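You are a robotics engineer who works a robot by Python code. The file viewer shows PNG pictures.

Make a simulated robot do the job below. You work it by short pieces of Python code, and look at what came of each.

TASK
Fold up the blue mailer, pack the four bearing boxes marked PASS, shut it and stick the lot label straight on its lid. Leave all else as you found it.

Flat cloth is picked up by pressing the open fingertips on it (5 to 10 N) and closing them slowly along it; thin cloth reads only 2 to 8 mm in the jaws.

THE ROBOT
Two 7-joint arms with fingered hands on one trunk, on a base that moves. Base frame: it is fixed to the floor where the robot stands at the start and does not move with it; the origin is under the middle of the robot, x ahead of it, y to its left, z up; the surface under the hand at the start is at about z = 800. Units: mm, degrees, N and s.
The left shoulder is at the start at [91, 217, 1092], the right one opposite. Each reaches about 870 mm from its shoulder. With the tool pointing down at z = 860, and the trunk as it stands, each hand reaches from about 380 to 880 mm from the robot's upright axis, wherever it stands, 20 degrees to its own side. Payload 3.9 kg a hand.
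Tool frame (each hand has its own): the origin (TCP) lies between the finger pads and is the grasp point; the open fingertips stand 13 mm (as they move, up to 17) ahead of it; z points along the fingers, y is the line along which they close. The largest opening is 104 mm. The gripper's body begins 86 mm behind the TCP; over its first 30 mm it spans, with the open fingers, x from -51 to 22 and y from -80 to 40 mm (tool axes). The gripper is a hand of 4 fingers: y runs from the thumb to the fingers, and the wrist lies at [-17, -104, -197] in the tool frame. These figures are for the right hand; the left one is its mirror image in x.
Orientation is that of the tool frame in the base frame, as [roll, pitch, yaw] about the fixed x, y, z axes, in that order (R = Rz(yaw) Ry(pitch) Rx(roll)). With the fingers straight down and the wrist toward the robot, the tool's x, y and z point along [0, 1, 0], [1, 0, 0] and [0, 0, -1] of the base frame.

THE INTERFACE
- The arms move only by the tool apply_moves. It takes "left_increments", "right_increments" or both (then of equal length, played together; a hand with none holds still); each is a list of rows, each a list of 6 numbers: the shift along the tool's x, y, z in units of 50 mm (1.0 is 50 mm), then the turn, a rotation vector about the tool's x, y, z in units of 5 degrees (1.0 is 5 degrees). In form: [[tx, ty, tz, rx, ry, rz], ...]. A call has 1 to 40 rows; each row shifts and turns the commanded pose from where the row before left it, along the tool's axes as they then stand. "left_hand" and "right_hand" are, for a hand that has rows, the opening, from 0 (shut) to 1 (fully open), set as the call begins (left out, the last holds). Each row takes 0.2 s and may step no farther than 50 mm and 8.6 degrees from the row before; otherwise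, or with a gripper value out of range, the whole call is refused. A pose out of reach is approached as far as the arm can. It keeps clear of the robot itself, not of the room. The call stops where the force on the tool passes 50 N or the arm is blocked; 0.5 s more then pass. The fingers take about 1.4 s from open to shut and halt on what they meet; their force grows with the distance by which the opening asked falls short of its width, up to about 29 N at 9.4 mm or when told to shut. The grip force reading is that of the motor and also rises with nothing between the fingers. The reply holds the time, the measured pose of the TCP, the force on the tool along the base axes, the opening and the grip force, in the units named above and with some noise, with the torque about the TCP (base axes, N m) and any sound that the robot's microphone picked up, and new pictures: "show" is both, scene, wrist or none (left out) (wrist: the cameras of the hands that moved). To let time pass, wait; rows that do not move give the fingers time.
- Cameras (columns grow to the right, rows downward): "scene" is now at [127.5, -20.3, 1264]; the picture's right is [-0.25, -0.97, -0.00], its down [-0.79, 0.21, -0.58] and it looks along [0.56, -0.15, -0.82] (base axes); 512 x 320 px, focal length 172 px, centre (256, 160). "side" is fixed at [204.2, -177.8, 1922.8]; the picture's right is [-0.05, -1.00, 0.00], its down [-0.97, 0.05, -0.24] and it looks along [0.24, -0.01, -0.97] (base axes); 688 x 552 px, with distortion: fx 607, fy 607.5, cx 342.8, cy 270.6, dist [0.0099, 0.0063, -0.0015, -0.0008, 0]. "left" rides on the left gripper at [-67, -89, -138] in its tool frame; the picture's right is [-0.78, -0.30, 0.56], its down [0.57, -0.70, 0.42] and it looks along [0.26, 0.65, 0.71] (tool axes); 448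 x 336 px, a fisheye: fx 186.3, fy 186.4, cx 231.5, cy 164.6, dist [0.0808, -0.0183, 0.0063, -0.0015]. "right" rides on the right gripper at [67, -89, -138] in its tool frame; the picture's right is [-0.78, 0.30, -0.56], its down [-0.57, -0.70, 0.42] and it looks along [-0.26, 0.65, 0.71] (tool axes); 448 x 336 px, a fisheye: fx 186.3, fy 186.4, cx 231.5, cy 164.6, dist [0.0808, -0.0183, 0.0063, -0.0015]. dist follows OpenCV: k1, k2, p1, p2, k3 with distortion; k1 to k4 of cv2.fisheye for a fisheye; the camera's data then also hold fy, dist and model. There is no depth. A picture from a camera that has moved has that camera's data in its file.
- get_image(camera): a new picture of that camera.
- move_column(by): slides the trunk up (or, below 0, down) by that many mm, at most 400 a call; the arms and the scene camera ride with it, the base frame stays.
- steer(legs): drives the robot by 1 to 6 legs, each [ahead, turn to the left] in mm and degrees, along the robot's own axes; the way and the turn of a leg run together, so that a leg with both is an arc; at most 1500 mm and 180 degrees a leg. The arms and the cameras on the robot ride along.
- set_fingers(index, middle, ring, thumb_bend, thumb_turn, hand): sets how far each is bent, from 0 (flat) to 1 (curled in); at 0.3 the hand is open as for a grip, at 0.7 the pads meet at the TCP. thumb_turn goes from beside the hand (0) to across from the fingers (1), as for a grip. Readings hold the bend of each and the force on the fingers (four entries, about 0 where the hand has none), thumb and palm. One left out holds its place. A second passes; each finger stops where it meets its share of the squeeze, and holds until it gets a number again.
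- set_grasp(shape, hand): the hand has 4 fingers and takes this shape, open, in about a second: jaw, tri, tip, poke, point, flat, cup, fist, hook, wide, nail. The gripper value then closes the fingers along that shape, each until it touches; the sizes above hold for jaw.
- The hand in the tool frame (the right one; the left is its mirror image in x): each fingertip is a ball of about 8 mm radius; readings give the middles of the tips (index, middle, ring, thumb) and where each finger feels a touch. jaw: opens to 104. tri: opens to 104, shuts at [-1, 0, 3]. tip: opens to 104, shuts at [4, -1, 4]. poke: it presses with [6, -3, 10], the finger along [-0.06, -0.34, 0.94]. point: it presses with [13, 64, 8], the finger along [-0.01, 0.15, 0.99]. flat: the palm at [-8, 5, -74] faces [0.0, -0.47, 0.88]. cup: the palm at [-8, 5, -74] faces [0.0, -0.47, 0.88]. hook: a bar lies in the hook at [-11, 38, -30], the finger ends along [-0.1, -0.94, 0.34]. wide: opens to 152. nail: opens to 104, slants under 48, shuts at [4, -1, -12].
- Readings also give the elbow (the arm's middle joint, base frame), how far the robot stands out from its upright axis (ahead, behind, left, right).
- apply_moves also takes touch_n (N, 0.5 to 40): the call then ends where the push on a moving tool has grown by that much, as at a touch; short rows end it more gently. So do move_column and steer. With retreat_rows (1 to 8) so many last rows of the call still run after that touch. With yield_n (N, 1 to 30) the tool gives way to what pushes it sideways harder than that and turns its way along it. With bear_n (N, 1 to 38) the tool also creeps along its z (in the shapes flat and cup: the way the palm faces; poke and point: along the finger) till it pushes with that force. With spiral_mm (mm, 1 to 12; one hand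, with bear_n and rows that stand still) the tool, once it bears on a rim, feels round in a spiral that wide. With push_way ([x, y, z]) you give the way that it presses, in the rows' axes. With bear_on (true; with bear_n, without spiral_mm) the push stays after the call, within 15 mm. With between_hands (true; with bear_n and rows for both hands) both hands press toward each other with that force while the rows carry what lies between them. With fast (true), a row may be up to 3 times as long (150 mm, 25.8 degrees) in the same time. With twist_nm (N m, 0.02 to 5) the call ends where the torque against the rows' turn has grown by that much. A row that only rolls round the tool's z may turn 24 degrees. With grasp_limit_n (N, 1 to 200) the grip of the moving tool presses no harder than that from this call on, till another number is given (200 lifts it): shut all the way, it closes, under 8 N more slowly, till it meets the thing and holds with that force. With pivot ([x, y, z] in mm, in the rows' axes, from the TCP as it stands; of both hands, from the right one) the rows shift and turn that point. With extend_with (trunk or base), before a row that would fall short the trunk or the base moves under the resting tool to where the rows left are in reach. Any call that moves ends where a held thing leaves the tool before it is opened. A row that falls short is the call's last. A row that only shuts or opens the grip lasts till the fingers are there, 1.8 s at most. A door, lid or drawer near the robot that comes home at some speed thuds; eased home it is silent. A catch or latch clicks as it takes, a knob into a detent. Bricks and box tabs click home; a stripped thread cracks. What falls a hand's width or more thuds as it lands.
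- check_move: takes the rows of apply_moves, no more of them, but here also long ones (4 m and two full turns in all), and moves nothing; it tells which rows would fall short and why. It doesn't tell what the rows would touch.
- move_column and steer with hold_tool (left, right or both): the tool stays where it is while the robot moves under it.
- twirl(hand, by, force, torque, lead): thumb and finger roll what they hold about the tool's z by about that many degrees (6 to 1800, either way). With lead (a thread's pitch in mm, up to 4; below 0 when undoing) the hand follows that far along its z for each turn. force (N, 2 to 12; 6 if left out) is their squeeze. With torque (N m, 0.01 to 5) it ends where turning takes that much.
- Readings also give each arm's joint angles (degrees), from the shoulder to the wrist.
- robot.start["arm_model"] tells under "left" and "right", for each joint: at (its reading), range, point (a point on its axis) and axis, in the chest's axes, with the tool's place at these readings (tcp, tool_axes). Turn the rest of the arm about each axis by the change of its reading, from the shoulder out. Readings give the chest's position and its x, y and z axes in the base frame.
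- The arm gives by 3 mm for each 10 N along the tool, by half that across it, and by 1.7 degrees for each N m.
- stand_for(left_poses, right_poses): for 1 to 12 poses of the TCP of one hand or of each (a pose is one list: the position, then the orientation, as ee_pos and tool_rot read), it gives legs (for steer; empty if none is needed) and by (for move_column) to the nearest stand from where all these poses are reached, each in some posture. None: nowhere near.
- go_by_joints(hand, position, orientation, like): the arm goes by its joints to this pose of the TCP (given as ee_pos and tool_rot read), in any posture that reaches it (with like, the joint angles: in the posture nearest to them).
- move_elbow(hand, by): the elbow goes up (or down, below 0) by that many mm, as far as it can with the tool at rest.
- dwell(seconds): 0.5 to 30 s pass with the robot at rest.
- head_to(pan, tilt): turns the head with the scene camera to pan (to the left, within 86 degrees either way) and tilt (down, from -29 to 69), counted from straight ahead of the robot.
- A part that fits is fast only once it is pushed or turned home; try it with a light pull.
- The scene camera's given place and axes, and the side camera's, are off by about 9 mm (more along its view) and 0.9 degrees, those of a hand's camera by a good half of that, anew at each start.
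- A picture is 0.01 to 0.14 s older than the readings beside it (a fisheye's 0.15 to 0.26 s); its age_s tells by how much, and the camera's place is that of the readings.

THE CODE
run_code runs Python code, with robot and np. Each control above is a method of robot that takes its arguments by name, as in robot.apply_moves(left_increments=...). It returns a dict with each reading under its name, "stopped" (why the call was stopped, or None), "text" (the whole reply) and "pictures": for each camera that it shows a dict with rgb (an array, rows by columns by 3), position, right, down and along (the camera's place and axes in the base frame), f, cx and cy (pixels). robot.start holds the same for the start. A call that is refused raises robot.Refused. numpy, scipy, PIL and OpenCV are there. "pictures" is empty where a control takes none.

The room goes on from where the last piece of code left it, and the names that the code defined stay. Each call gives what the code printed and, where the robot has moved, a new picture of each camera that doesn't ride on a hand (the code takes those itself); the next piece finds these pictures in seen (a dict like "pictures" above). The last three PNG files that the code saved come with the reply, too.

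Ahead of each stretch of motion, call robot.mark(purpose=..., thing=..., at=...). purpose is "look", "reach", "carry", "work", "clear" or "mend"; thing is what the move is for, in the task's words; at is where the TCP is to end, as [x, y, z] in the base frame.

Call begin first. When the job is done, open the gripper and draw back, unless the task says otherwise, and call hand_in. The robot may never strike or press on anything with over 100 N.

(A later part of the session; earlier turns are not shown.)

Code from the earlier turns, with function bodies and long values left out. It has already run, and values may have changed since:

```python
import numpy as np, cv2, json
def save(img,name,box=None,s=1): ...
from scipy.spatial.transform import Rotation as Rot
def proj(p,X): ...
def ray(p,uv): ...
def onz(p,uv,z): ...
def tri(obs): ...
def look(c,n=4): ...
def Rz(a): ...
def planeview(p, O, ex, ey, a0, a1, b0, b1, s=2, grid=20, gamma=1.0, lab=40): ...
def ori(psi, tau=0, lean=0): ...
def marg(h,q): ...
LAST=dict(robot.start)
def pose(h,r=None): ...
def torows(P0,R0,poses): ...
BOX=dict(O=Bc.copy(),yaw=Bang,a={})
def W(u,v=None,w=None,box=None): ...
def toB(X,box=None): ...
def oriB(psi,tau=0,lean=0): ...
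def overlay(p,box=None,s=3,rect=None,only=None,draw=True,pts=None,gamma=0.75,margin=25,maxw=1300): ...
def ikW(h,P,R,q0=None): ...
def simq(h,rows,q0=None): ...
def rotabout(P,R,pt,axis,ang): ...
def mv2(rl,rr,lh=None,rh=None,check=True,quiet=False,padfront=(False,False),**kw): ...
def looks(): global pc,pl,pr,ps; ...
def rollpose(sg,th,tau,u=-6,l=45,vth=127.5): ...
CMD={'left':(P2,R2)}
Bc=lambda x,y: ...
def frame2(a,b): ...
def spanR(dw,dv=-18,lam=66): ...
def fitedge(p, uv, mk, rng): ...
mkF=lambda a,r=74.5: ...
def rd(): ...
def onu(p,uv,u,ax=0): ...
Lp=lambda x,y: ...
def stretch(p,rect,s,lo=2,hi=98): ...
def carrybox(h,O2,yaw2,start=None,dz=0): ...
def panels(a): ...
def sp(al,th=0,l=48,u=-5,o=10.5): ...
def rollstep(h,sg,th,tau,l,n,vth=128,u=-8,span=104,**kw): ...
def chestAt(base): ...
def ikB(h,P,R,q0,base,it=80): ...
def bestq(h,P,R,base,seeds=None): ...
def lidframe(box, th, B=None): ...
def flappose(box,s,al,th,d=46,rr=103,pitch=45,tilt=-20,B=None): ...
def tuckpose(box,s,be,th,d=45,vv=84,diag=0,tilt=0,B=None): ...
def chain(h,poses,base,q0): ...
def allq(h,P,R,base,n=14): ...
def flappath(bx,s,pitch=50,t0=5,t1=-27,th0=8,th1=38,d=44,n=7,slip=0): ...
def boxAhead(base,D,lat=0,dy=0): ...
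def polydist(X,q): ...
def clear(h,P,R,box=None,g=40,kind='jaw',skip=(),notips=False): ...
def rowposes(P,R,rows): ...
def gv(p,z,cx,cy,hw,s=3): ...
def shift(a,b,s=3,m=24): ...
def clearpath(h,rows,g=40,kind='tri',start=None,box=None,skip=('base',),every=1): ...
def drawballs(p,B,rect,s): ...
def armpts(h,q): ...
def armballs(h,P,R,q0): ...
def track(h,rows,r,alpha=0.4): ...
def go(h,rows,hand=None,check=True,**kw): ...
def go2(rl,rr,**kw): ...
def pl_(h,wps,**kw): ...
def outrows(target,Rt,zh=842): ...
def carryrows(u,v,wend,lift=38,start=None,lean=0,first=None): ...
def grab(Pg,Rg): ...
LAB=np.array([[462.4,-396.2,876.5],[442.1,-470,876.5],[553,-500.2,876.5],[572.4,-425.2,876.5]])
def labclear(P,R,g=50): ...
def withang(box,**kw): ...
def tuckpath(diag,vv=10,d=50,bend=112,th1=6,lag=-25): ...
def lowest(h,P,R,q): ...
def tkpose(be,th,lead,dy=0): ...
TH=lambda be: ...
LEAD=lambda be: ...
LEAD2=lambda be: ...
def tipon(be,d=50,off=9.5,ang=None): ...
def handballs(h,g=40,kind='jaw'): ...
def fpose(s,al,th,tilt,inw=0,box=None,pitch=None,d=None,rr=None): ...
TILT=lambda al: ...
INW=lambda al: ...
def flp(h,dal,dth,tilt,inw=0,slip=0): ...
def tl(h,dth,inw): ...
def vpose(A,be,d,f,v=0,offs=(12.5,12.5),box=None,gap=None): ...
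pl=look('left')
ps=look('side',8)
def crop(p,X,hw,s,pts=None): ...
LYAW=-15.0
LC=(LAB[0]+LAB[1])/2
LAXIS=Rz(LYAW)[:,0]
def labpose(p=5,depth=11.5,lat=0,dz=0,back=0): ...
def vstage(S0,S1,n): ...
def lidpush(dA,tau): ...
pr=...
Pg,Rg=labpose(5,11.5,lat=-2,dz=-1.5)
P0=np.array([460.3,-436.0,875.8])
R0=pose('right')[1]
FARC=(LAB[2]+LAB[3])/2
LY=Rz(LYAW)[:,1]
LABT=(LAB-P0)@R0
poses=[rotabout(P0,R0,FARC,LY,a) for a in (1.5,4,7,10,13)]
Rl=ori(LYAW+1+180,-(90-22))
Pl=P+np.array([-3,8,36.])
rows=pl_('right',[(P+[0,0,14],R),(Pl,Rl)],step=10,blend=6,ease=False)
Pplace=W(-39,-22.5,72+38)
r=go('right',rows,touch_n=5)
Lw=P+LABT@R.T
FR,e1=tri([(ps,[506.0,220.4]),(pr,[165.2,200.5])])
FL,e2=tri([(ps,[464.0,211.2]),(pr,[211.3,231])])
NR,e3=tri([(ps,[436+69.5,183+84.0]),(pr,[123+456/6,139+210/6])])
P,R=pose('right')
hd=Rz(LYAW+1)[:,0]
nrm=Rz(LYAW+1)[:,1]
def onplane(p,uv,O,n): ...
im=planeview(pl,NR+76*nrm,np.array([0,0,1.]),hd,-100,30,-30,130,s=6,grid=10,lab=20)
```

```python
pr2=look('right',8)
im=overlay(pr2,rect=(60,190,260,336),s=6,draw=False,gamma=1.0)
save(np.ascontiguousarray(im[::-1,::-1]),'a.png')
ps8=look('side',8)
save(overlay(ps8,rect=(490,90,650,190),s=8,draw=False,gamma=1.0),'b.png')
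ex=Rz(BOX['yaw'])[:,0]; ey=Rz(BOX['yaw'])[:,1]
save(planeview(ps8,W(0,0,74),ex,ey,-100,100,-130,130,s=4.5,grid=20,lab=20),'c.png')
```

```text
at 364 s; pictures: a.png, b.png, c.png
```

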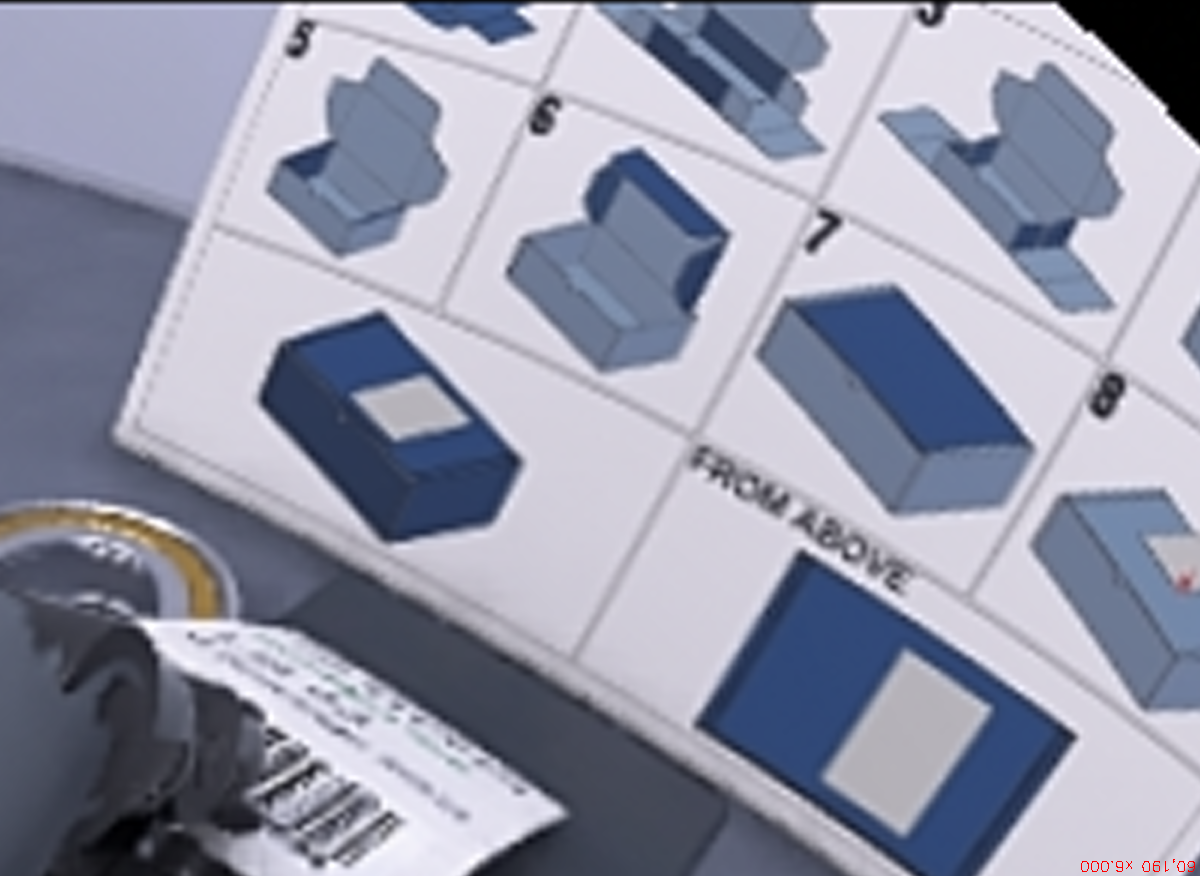

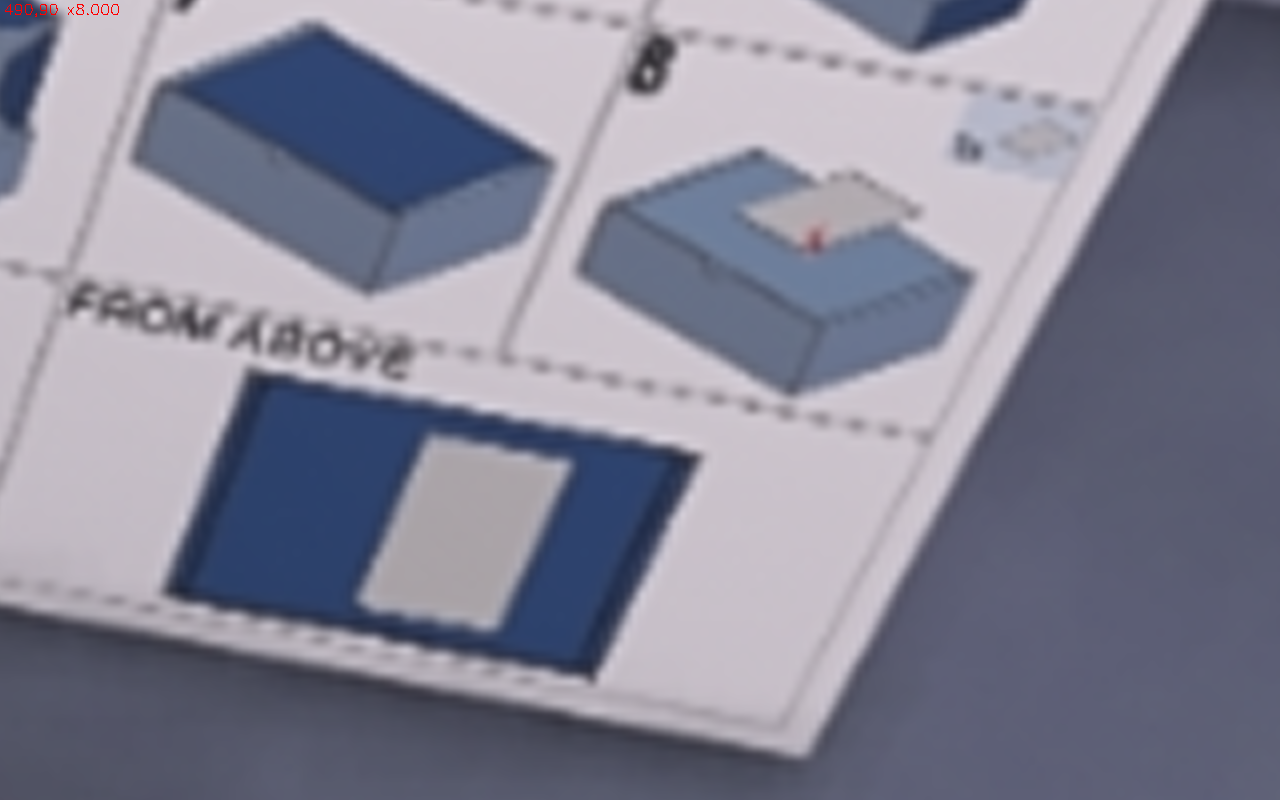

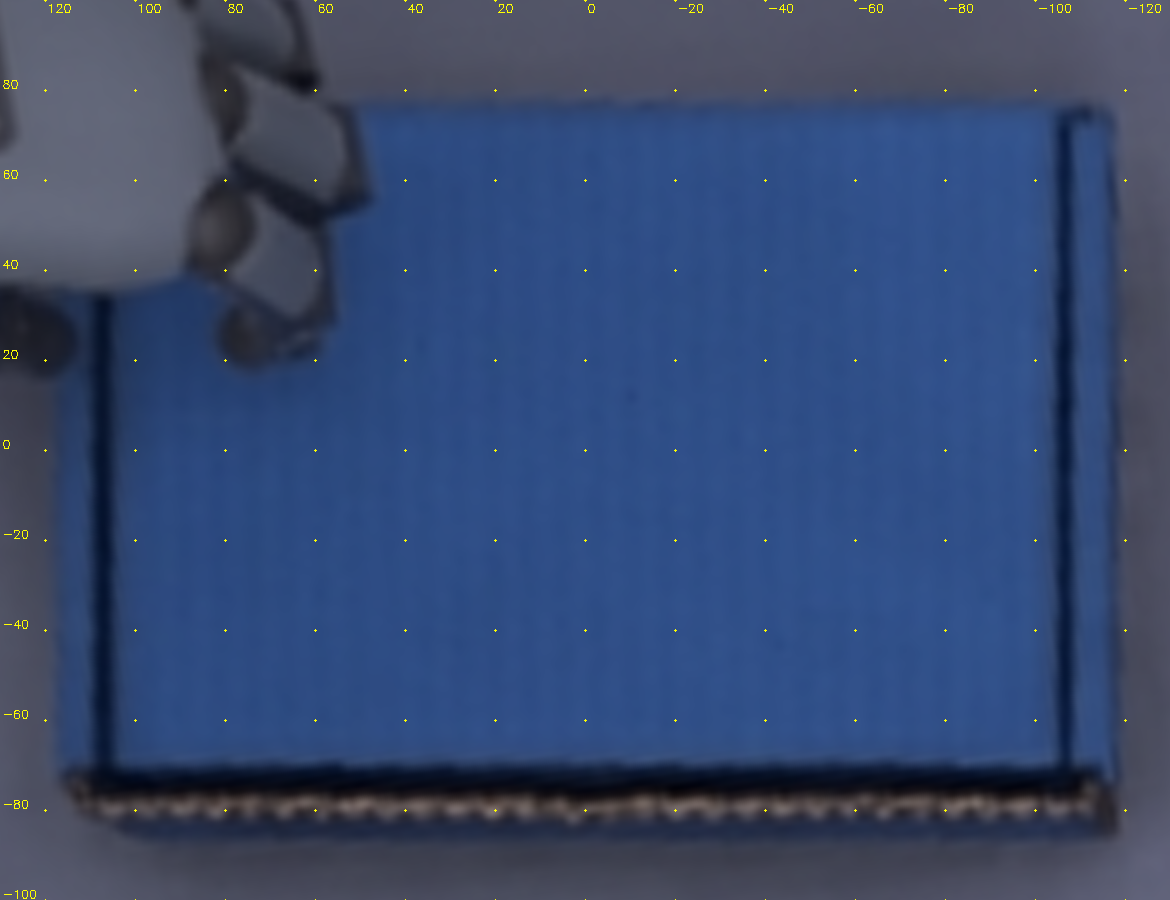

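```python
Rh=ori(BOX['yaw']+180,-(90-22))
Ph=W(-32,-22.5,141)
P,R=CMD['right']
mid1=P+(Ph-P)*0.22+[0,0,26]; mid2=P+(Ph-P)*0.75+[0,0,24]
Rm1=ori(LYAW+2+180,-(90-21)); Rm2=ori(BOX['yaw']-1+180,-(90-21))
rows=pl_('right',[(mid1,Rm1),(mid2,Rm2),(Ph,Rh)],step=30,blend=35)
print(len(rows),simq('right',rows))
print([p.round().tolist() for p,_ in rowposes(P,R,rows)])
print(robot.check_move(right_increments=rows)['text'][:300])
for az in (-78,-90,-100):
    q,e,ea=ikW('left',W(42,-22.5,87),oriB(az,0),np.array(LAST['left_joint angles'])); print(az,q.round(),round(e,1),round(marg('left',q)))
print(robot.start['arm_model']['right'] if False else [j['range'] for j in robot.start['arm_model']['right']['joints']] if 'joints' in robot.start['arm_model']['right'] else robot.start['arm_model']['right'])
```

```text
13 ([(27, 0), (25, 0), (23, 0), (22, 0), (21, 0), (21, 0), (21, 0), (21, 0), (22, 0), (24, 0), (26, 0), (27, 0), (28, 0)], array([ 99.,  45., -89., 116.,  68., -75., -85.]))
[[459.0, -419.0, 939.0], [459.0, -398.0, 947.0], [459.0, -370.0, 957.0], [459.0, -341.0, 963.0], [459.0, -312.0, 964.0], [458.0, -282.0, 964.0], [458.0, -253.0, 965.0], [458.0, -224.0, 965.0], [458.0, -194.0, 964.0], [457.0, -165.0, 959.0], [457.0, -137.0, 952.0], [457.0, -115.0, 946.0], [457.0, -105.0, 943.0]]
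every row is in reach
right fingertips at the last pose, as now bent (base frame): [[456.0, -113.0, 935.0], [460.0, -96.0, 936.0], [405.0, -67.0, 970.0], [461.0, -108.0, 946.0]]
-78 [ 72.  35. -50.  72.  93. -71. -32.] 0.0 44
-90 [ 75.  31. -49.  62.  98. -78. -48.] 0.0 37
-100 [ 78.  26. -48.  52. 102. -84. -61.] 0.0 31
{'at': [2.68, 73.29, 47.46, 122.64, 84.04, -107.39, 21.26], 'range': [[-66.0, 170.0], [-23.0, 147.0], [-147.0, 147.0], [2.0, 144.0], [-164.0, 164.0], [-115.0, 115.0], [-172.0, 172.0]], 'point': [[69.8, -153.4, 0.1], [70.8, -222.9, 0.1], [73.1, -306.0, -24.8], [97.6, -505.9, -60.9], [166.5, -495.4, 28.2], [307.2, -472.6, 221.0], [340.3, -472.6, 177.0]], 'axis': [[0.0, -0.9553, 0.2956], [-0.9989, -0.0138, -0.0449], [0.0262, -0.9576, -0.2868], [-0.7624, -0.2047, 0.6139], [0.5303, 0.346, 0.774], [0.2896, -0.932, 0.2182], [0.6019, 0.0, -0.7986]], 'slides': [False, False, False, False, False, False, False], 'tcp': [411.7, -455.8, 24.4], 'tool_axes': [[0.0, 1.0, 0.0], [1.0, 0.0, 0.0], [0.0, 0.0, -1.0]]}
at 364 s; pictures: scene, side
```

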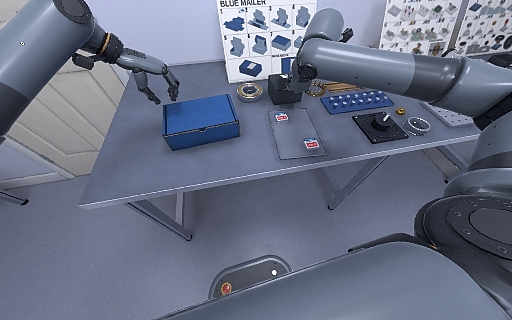

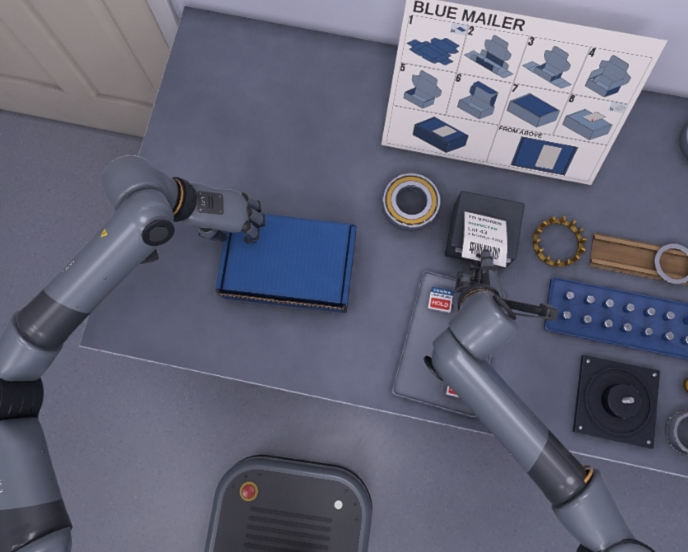

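```python
Ph=W(-32,-22.5,145)
mid1=P+(Ph-P)*0.15+[0,0,26]; mid2=P+(Ph-P)*0.78+[0,0,22]
rows=pl_('right',[(mid1,Rm1),(mid2,Rm2),(Ph,Rh)],step=30,blend=30)
r=go('right',rows)
print(r['right_fingertips'])
looks()
P,R=pose('right'); LT2=np.array([[-39,0.6,-11],[37.3,0.6,-12.],[38.6,12.2,101.8],[-38.1,9.7,103.8]]); Lw=P+LT2@R.T
print(toB(Lw).round(1))
save(crop(pr,Lw.mean(0),80,6,Lw),'a.png'); save(crop(pl,Lw.mean(0),110,4.5,Lw),'b.png'); save(crop(ps,Lw.mean(0),80,6,Lw),'c.png')
```

```text
t=366.9 stopped=None
right pos [456.6, -104.5, 949.1] rot [-111.9, 0.0, -99.6] F [-0.8, 0.5, 0.1] T [0.01, -0.02, 0.04] gap 0.0 grip 14.0 ff [6.5, 5.7, 0.1, 0.0, 12.3, 0.1] q [77, 39, -66, 114, 55, -93, -94]
right_touch: [[7.1, 2.5, 3.5], [-10.8, 0.2, 3.0], None, [-0.3, 1.2, 3.0]]
right joints allow a turn about the tool's z of: [140.0, -150.0]
[[6.9, 6.7, 2.4], [-10.7, 6.1, 3.1], [-29.7, -3.6, -63.9], [-0.3, -4.8, 2.3]]
[[-43.1  17.4 150.3]
 [-43.7 -58.9 150.7]
 [ 57.6 -59.7  97.5]
 [ 60.   17.   99.1]]
at 367 s; pictures: scene, side, a.png, b.png, c.png
```

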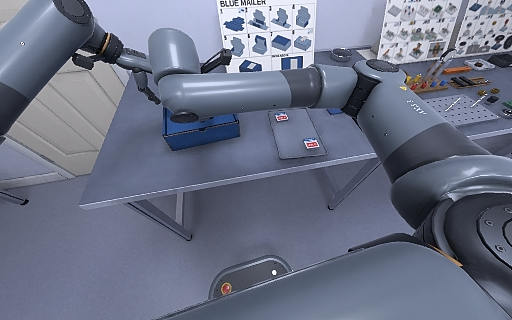

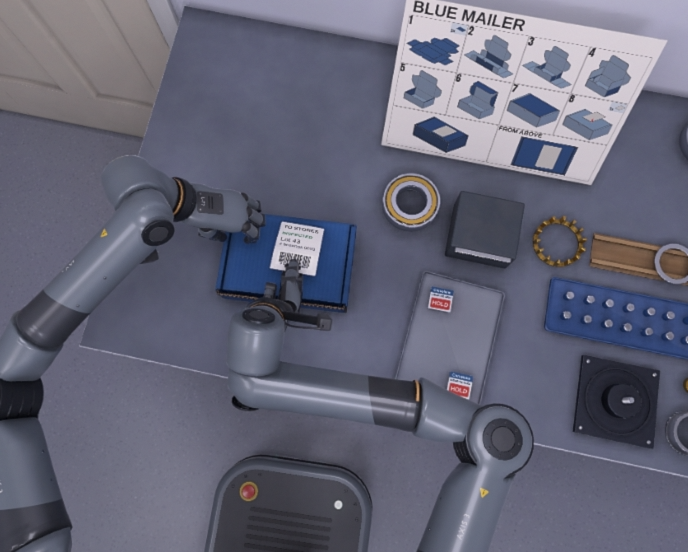

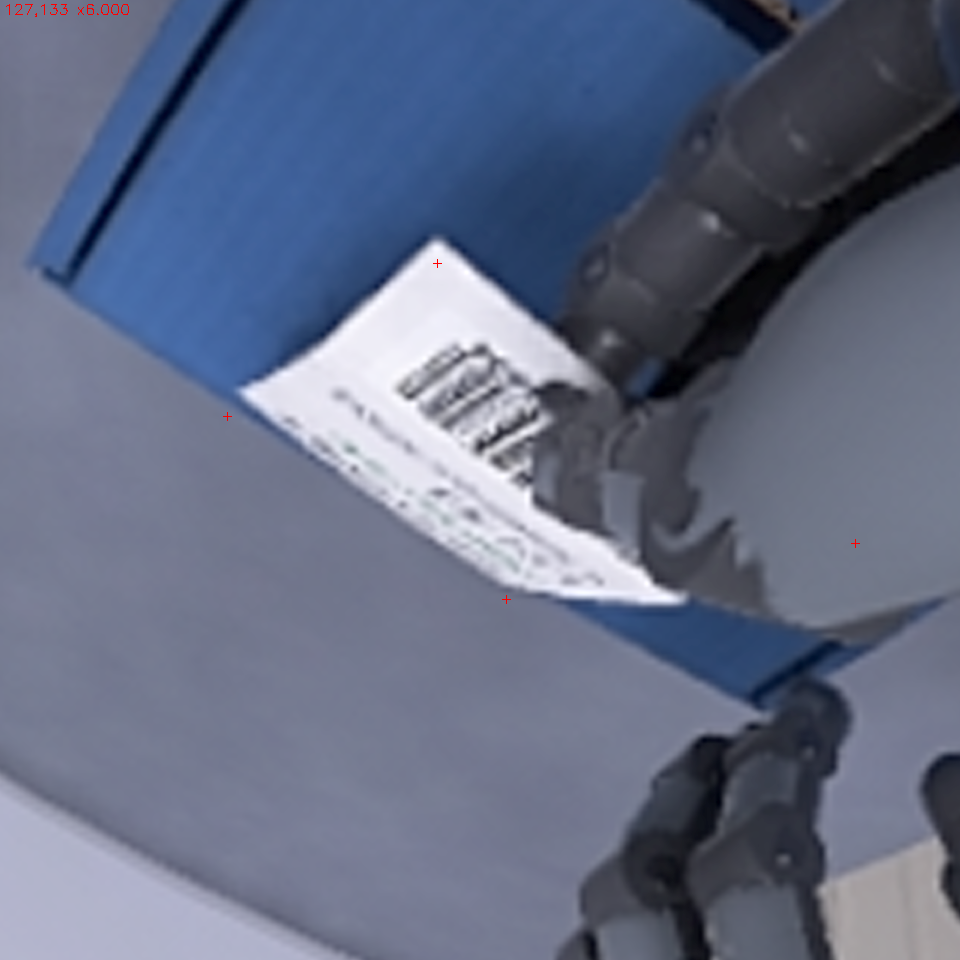

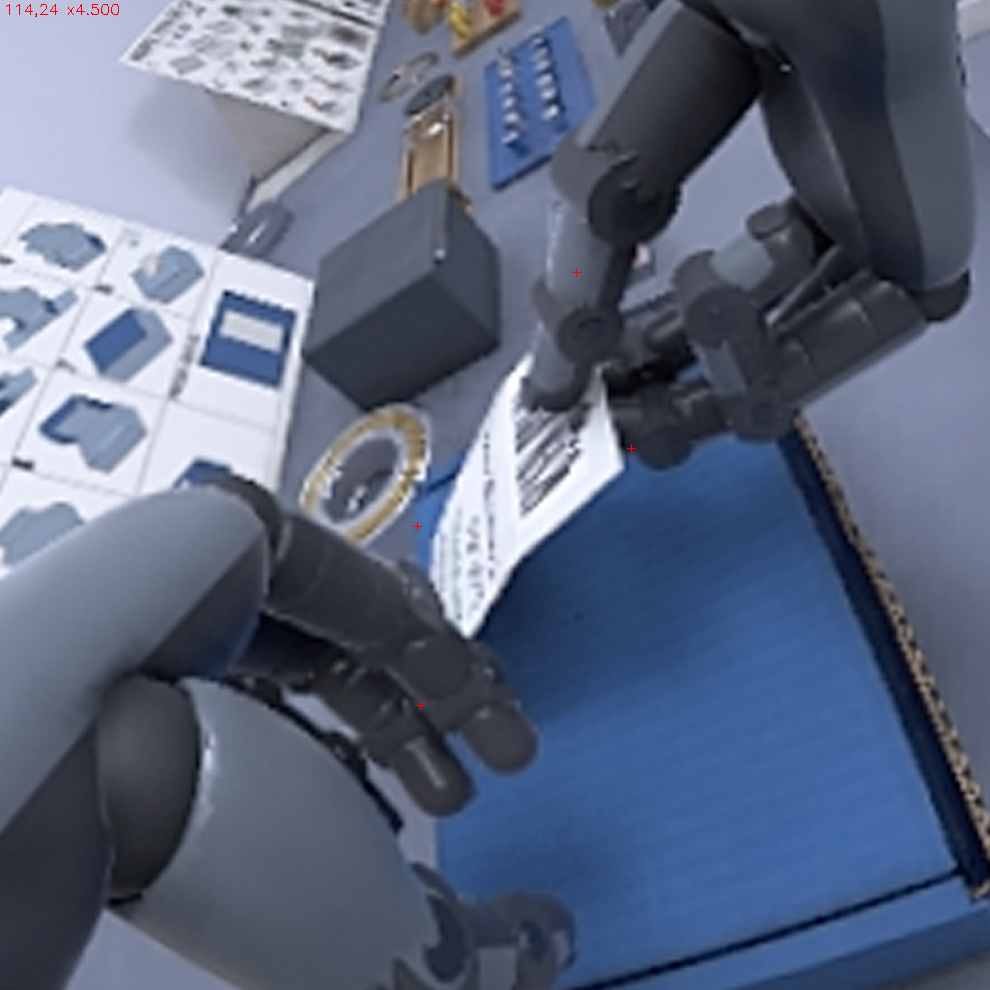

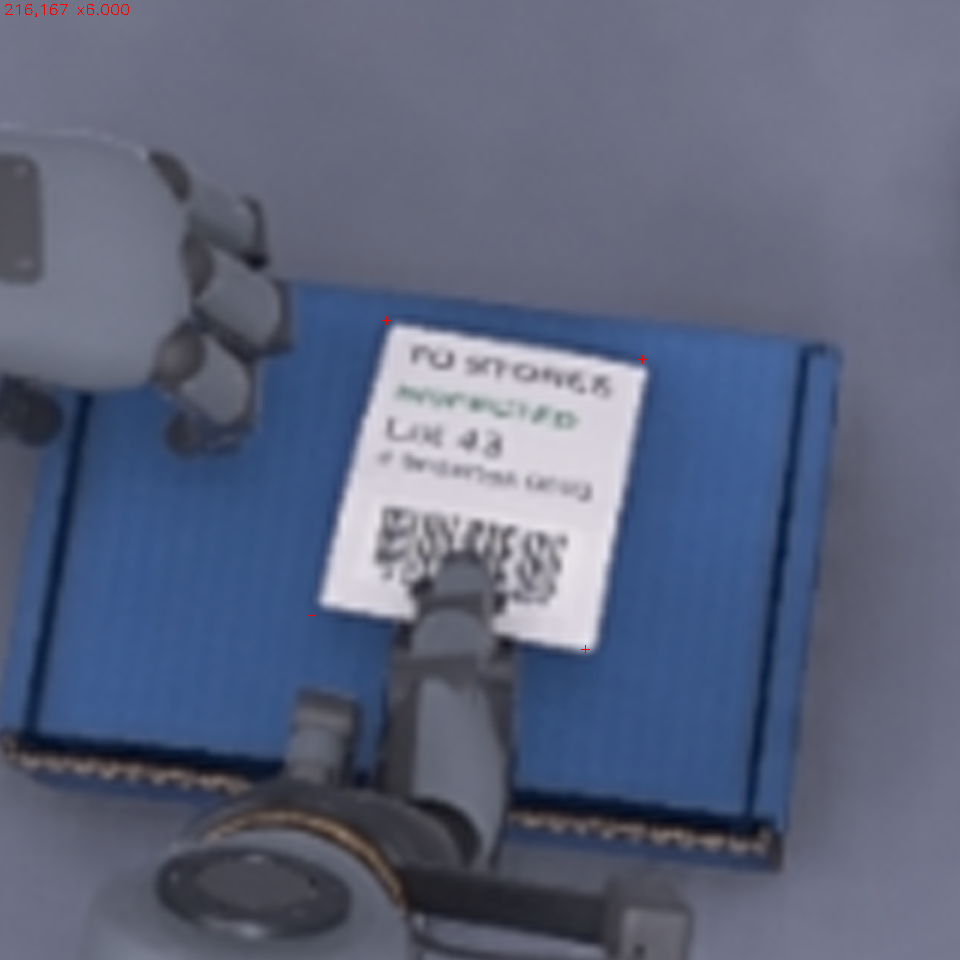

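```python
def S(x,y): return [216+x/6,167+y/6]
def Rr(x,y): return [127+x/6,133+y/6]
def Ll(x,y): return [114+x/4.5,24+y/4.5]
obs={'NL':[(ps,S(319,603)),(pl,Ll(624,466))],'NR':[(ps,S(594,652)),(pr,Rr(438,237))],'FR':[(ps,S(648,368)),(pr,Rr(240,391))],'FL':[(ps,S(392,323)),(pr,Rr(508,588))]}
C={}
for k,o in obs.items():
    X,e=tri(o); C[k]=toB(X); print(k,C[k].round(1),np.round(e,1))
# subpixel edges in the side picture
from scipy.ndimage import map_coordinates
def edgepts(p,A,B,n=14,half=3.5,ch=0):
    a=np.array(A,float); b=np.array(B,float); d=(b-a)/np.linalg.norm(b-a); nn=np.array([-d[1],d[0]]); g=p['rgb'][:,:,ch].astype(float); out=[]
    for t in np.linspace(0.08,0.92,n):
        c=a+(b-a)*t; s=np.linspace(-half,half,57); v=map_coordinates(g,[c[1]+s*nn[1],c[0]+s*nn[0]],order=1); dv=np.abs(np.gradient(v)); w=np.clip(dv-0.4*dv.max(),0,None)
        out.append(c+nn*(w@s/w.sum()))
    return np.array(out)
def linefit(p,uv,w):
    X=toB(onz(p,uv,BOX['O'][2]+w)); c=X.mean(0); u_,s_,vt=np.linalg.svd(X[:,:2]-c[:2]); d=vt[0]; a=np.degrees(np.arctan2(d[1],d[0])); a=(a+45)%90-45
    return c.round(1),round(a,2),round(s_[1]/np.sqrt(len(X)),2)
ps8=look('side',8)
print('far',linefit(ps8,edgepts(ps8,S(392,323),S(648,368),half=2.2),94))
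e=np.vstack([edgepts(ps8,S(319,603),S(400,617),5,2.5),edgepts(ps8,S(520,639),S(594,652),5,2.5)]); print('near',linefit(ps8,e,150))
A,B=proj(ps8,W(76.5,40,74))[0],proj(ps8,W(76.5,-100,74))[0]; print('hinge',linefit(ps8,edgepts(ps8,A,B,20,2.5),75))
e=np.vstack([edgepts(ps8,proj(ps8,W(-70.5,100,72))[0],proj(ps8,W(-70.5,35,72))[0],10,1.8,2),edgepts(ps8,proj(ps8,W(-70.5,-45,72))[0],proj(ps8,W(-70.5,-100,72))[0],10,1.8,2)]); print('lid front',linefit(ps8,e,72))
A,B=proj(ps8,W(70,-104.8,74))[0],proj(ps8,W(-65,-104.8,72))[0]; print('lid right',linefit(ps8,edgepts(ps8,A+[-0.5,0],B+[-0.5,0],20,1.2,2),73))
A,B=proj(ps8,W(25,104.8,73))[0],proj(ps8,W(-65,104.8,72))[0]; print('lid left',linefit(ps8,edgepts(ps8,A+[0.5,0],B+[0.5,0],20,1.2,2),73))
save(planeview(pl,W(0,17,0),np.array([0,0,1.]),Rz(BOX['yaw'])[:,0],60,200,-110,90,s=6,grid=10,lab=20),'a.png')
```

```text
NL [-38.7  16.4 145.9] [0.3 0.3]
NR [-42.9 -60.4 144.7] [0.6 0.6]
FR [ 57.8 -60.5  88.8] [0.6 0.6]
FL [60.  16.1 96.1] [0.6 0.6]
far (array([ 58.6, -22.8,  94. ]), np.float64(-3.13), np.float64(0.23))
near (array([-41.8, -23.3, 150. ]), np.float64(-2.97), np.float64(0.12))
hinge (array([ 77.3, -30.2,  75. ]), np.float64(0.26), np.float64(0.32))
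lid front (array([-69.8,  -2.5,  72. ]), np.float64(0.09), np.float64(0.27))
lid right (array([   1.7, -104.6,   73. ]), np.float64(-0.01), np.float64(0.26))
lid left (array([-20.3, 104.8,  73. ]), np.float64(0.17), np.float64(0.16))
at 367 s; pictures: a.png
```

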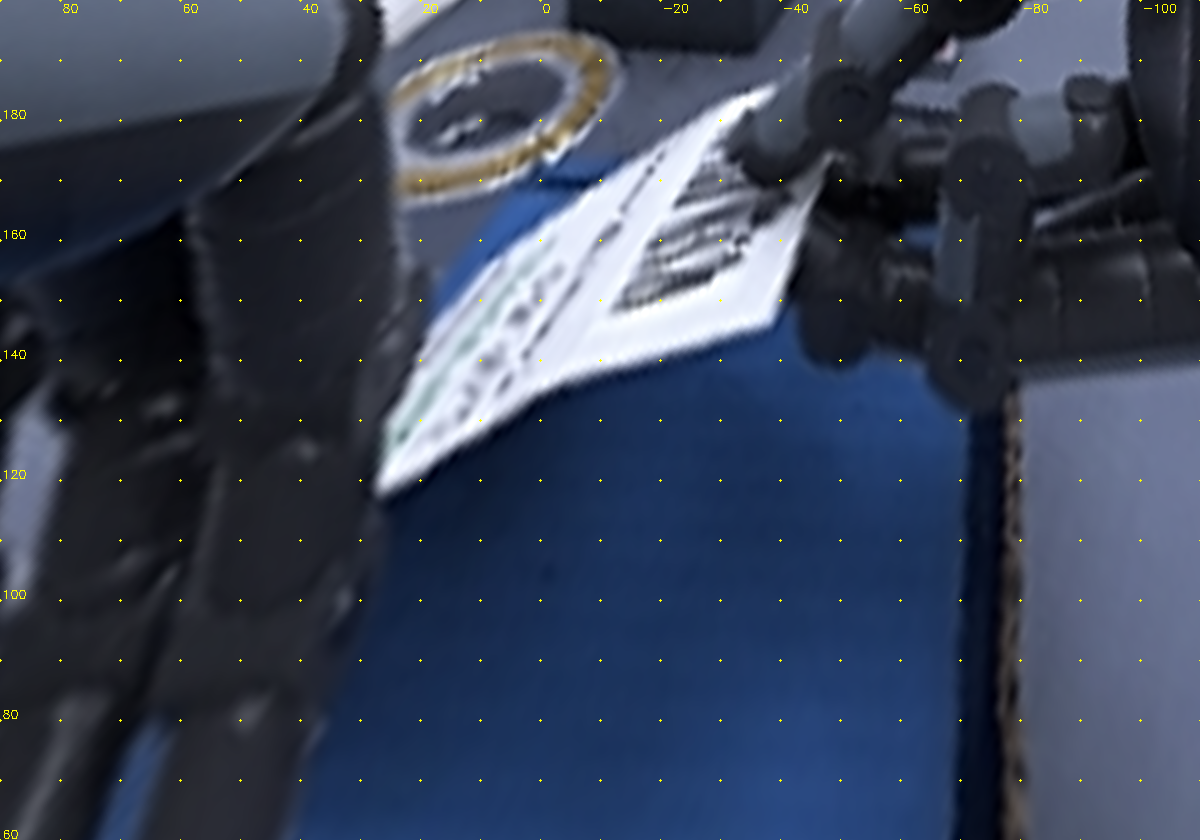

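```python
pr8=look('right',8); pl8=look('left',8)
def planeN(p,uv):
    d=ray(p,uv); u_,s_,vt=np.linalg.svd(d); return vt[2],s_[2]/np.sqrt(len(d))*p['f']
def line3(obs):
    N=np.array([planeN(p,uv)[0] for p,uv in obs]); u_,s_,vt=np.linalg.svd(N); d=vt[2]@Rz(BOX['yaw']); 
    return d*np.sign(d[np.abs(d).argmax()]),[round(planeN(p,uv)[1],2) for p,uv in obs],s_.round(3)
eFs=edgepts(ps8,S(392,323),S(648,368),half=2.2); eNs=np.vstack([edgepts(ps8,S(319,603),S(400,617),5,2.5),edgepts(ps8,S(520,639),S(594,652),5,2.5)])
eFr=edgepts(pr8,Rr(240,393),Rr(508,590),20,2.0); eNr=edgepts(pr8,Rr(438,237),Rr(555,328),12,2.5); eNl=edgepts(pl8,Ll(624,466),Ll(603,385),12,2.5)
for nm,o in (('far',[(ps8,eFs),(pr8,eFr)]),('near s+r',[(ps8,eNs),(pr8,eNr)]),('near s+l',[(ps8,eNs),(pl8,eNl)]),('near all',[(ps8,eNs),(pl8,eNl),(pr8,eNr)])):
    d,res,s_=line3(o); print(nm,'heading %.1f rise to left %.1f'%(np.degrees(np.arctan2(-d[0],d[1])),np.degrees(np.arcsin(d[2]))),res,s_)
# first segment's long edges
eLs=edgepts(ps8,S(319,603),S(338,505),10,2.5); eRs=edgepts(ps8,S(594,652),S(616,552),10,2.5)
eLl=edgepts(pl8,Ll(624,466),Ll(525,555),12,2.5); eRr=edgepts(pr8,Rr(438,237),Rr(330,333),12,2.5)
for nm,o in (('left1',[(ps8,eLs),(pl8,eLl)]),('right1',[(ps8,eRs),(pr8,eRr)])):
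    d,res,s_=line3(o); print(nm,'heading %.1f fall %.1f'%(np.degrees(np.arctan2(d[1],d[0])),-np.degrees(np.arcsin(d[2]))),res,s_)
im=overlay(pr8,rect=(157,163,257,243),s=12,draw=False)
for e in (eFr,eNr,eRr):
    for q in e: cv2.drawMarker(im,tuple(int(x) for x in (q-[157,163])*12),(255,0,0),0,7,1)
save(im,'a.png')
```

```text
far heading -1.6 rise to left 5.0 [np.float64(0.12), np.float64(0.25)] [1.372 0.344]
near s+r heading -1.0 rise to left 8.7 [np.float64(0.07), np.float64(0.09)] [1.392 0.248]
near s+l heading -5.3 rise to left -10.5 [np.float64(0.07), np.float64(0.21)] [1.412 0.077]
near all heading 0.2 rise to left 9.9 [np.float64(0.07), np.float64(0.21), np.float64(0.09)] [1.713 0.255 0.029]
left1 heading -0.6 fall 16.3 [np.float64(0.08), np.float64(0.15)] [1.222 0.711]
right1 heading -0.2 fall 20.0 [np.float64(0.08), np.float64(0.09)] [1.408 0.127]
at 367 s; pictures: a.png
```

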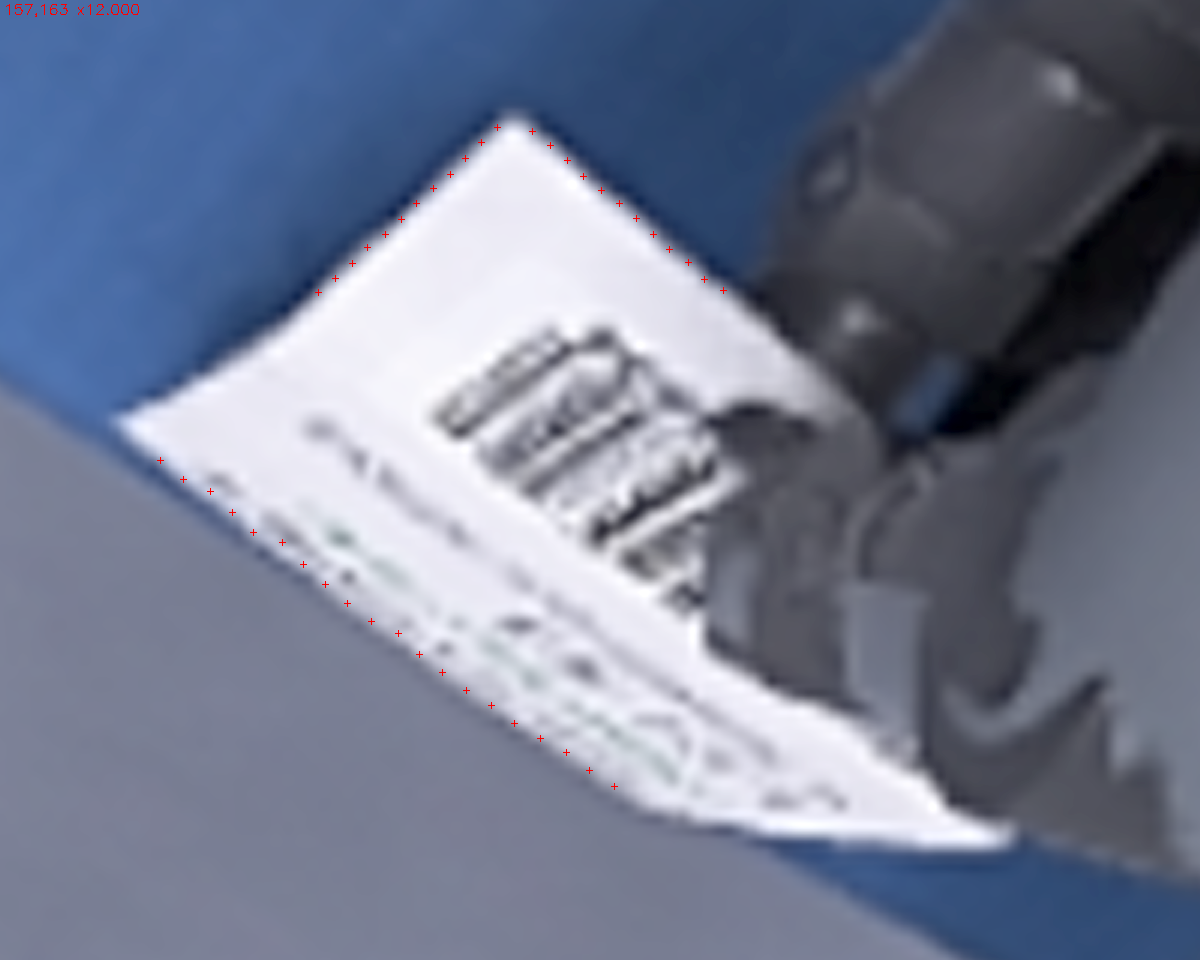

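```python
ex=Rz(BOX['yaw'])[:,0]; ey=Rz(BOX['yaw'])[:,1]; ez=np.array([0,0,1.])
P,R=pose('right'); print(toB(P), toB(CMD['right'][0]))
chord=np.array([0.883,0,-0.469])@Rz(BOX['yaw']).T
Rroll=Rot.from_rotvec(np.radians(-4.8)*chord).as_matrix()@CMD['right'][1]
for dp in (0,3,6,10):
    Rt=Rot.from_rotvec(np.radians(dp)*ey).as_matrix()@Rroll
    out=[]
    for g in (0,10,16):
        B=handballs('right',g,'tri'); X=(B[:,:3]@Rt.T)@Rz(BOX['yaw']); lo=X[:,2]-B[:,3]; i=lo.argmin(); out.append((g,round(lo[i],1),X[i].round().tolist()))
    q,e,ea=ikW('right',W(-35,-22.5,110),Rt,np.array(LAST['right_joint angles']))
    print(22+dp,out,q.round())
```

```text
[-32.51654909 -21.58995438 146.8       ] [-32.20661964 -22.13598175 145.72      ]
22 [(0, np.float64(-42.2), [-50.0, 7.0, -31.0]), (10, np.float64(-43.3), [-52.0, 7.0, -32.0]), (16, np.float64(-44.0), [-52.0, 6.0, -33.0])] [ 96.  43. -90. 115.  64. -77. -86.]
25 [(0, np.float64(-39.5), [-52.0, 7.0, -28.0]), (10, np.float64(-40.5), [-53.0, 7.0, -30.0]), (16, np.float64(-41.2), [-54.0, 6.0, -30.0])] [ 97.  43. -89. 114.  68. -77. -89.]
28 [(0, np.float64(-36.7), [-53.0, 7.0, -26.0]), (10, np.float64(-37.7), [-55.0, 7.0, -27.0]), (16, np.float64(-38.3), [-56.0, 6.0, -27.0])] [ 97.  43. -89. 112.  73. -77. -91.]
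32 [(0, np.float64(-32.9), [-55.0, 7.0, -22.0]), (10, np.float64(-33.8), [-57.0, 7.0, -23.0]), (16, np.float64(-34.4), [-57.0, 6.0, -23.0])] [ 98.  42. -88. 110.  79. -77. -95.]
at 367 s; pictures: none, as the robot has not moved
```

```python
P1=W(-31.5,-22.3,133.5)
rows=pl_('right',[(P1,Rroll)],step=5,astep=2,ease=False)
r=go('right',rows)
looks(); ps8=look('side',8); pr8=look('right',8)
P,R=pose('right'); print(toB(P).round(1))
Lw=W(np.array([[-41,16,133],[-41,-60.5,133],[59.5,-60.5,80],[59.5,16,80.]]))
save(crop(pr8,Lw.mean(0),80,6,Lw),'a.png'); save(crop(pl,Lw.mean(0),110,4.5,Lw),'b.png'); save(crop(ps8,Lw.mean(0),50,10,Lw),'c.png')
```

```text
t=367.9 stopped=None
right pos [457.0, -107.5, 933.9] rot [-111.9, -4.3, -97.8] F [0.4, -0.4, 0.4] T [-0.01, 0.0, 0.0] gap 0.0 grip 14.2 ff [6.4, 5.7, 0.0, 0.0, 12.4, 0.1] q [78, 38, -69, 113, 54, -94, -96]
right_touch: [[8.1, 2.5, 3.7], [-11.0, -0.2, 3.5], None, [0.1, 0.7, 3.3]]
right joints allow a turn about the tool's z of: [140.0, -150.0]
[-31.6 -24.5 131.6]
at 368 s; pictures: scene, side, a.png, b.png, c.png
```

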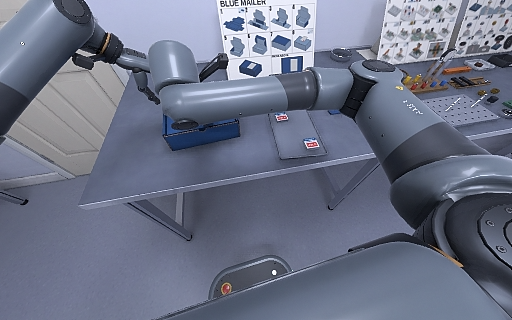

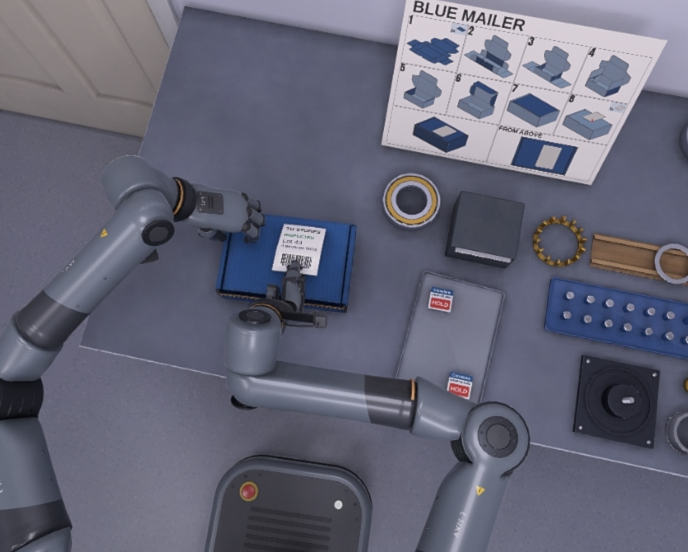

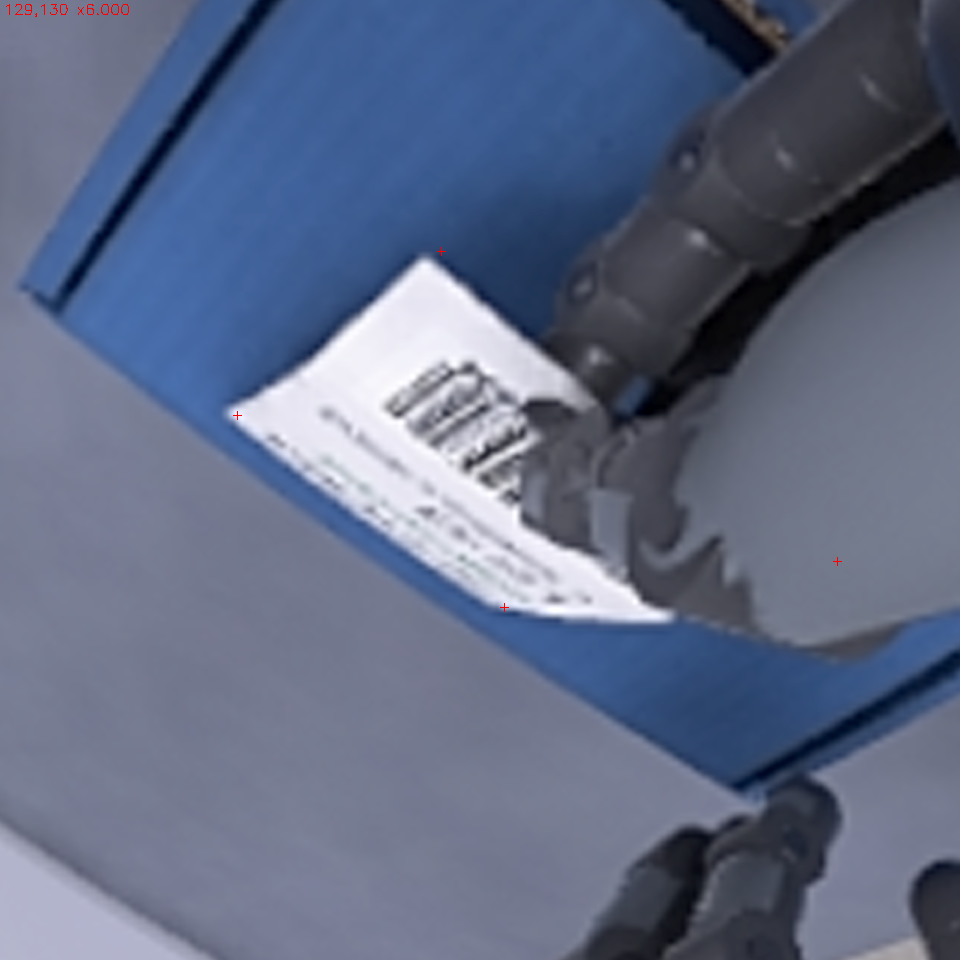

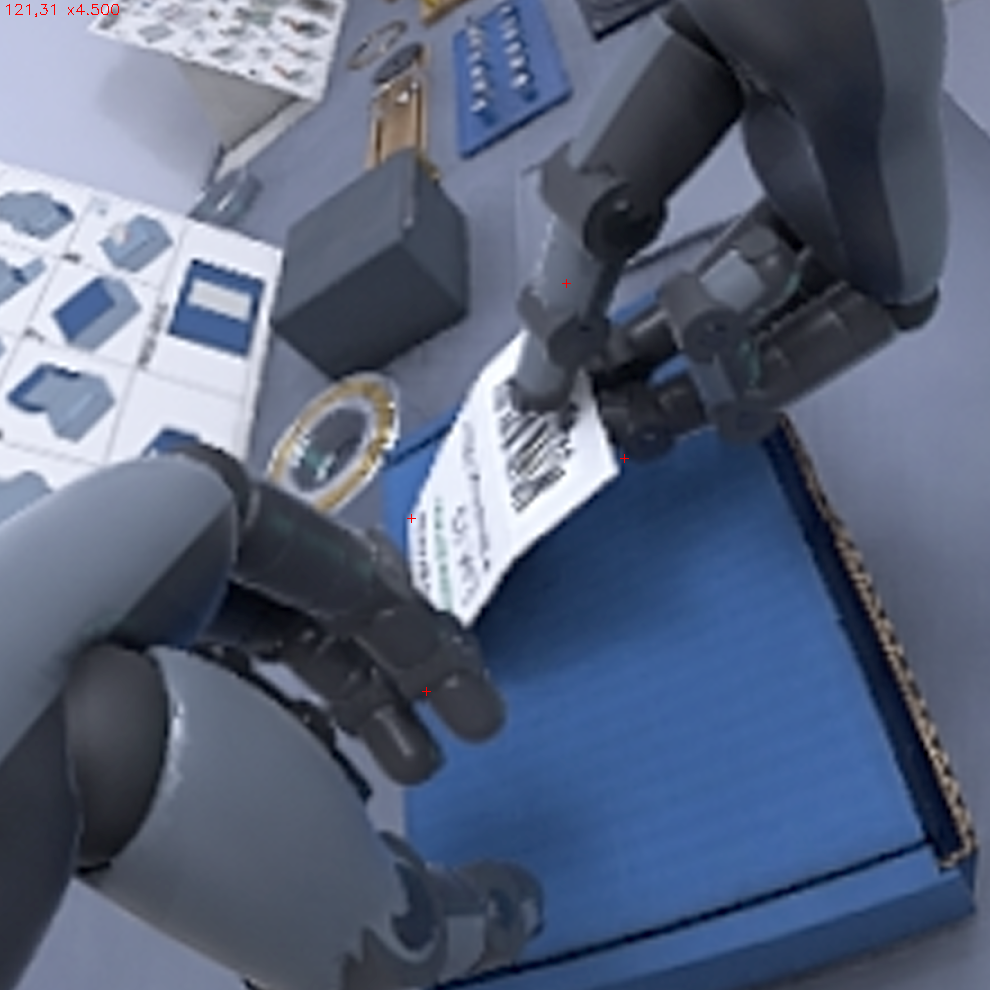

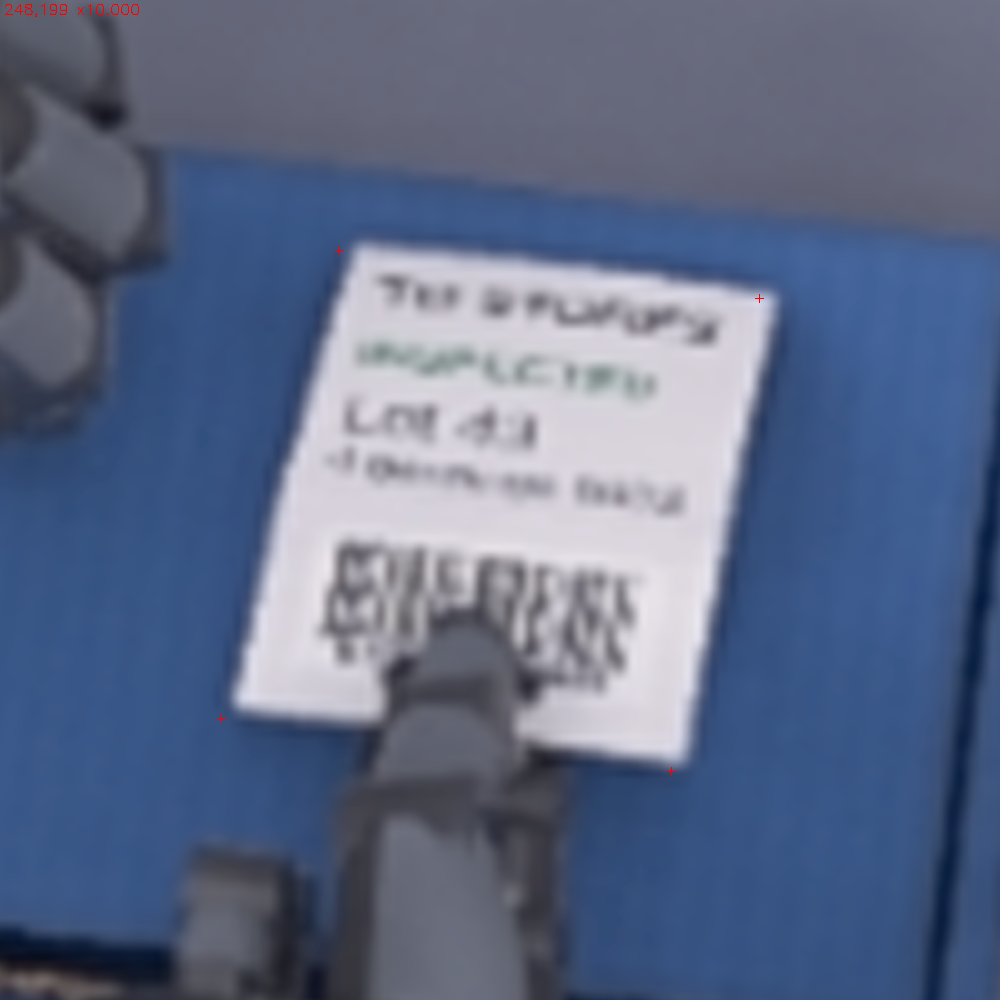

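```python
def S(x,y): return [248+x/10,199+y/10]
def Rr(x,y): return [129+x/6,130+y/6]
eFs=edgepts(ps8,S(355,242),S(778,292),half=2.0); eNs=np.vstack([edgepts(ps8,S(232,710),S(370,724),5,2.5),edgepts(ps8,S(570,752),S(688,766),5,2.5)])
print('far',linefit(ps8,eFs,80),'near',linefit(ps8,eNs,133))
for k,o in {'NR':[(ps8,S(688,766)),(pr8,Rr(425,256))],'FR':[(ps8,S(778,292)),(pr8,Rr(226,412))],'FL':[(ps8,S(355,242)),(pr8,Rr(497,606))]}.items():
    X,e=tri(o); print(k,toB(X).round(1),np.round(e,1))
print(toB(onz(ps8,np.array([S(232,710),S(688,766)]),BOX['O'][2]+132)).round(1))
print(toB(CMD['right'][0]))
```

```text
far (array([ 61.2, -25.1,  80. ]), np.float64(-0.09), np.float64(0.29)) near (array([-38.9, -25.1, 133. ]), np.float64(-0.18), np.float64(0.15))
NR [-40.3 -62.7 135.6] [0.6 0.6]
FR [ 61.4 -63.2  79.4] [0.4 0.4]
FL [61.2 14.1 79.5] [0.6 0.6]
[[-39.1  14.6 132. ]
 [-39.4 -63.  132. ]]
[-31.54292382 -23.17067883 132.74      ]
at 368 s; pictures: none, as the robot has not moved
```

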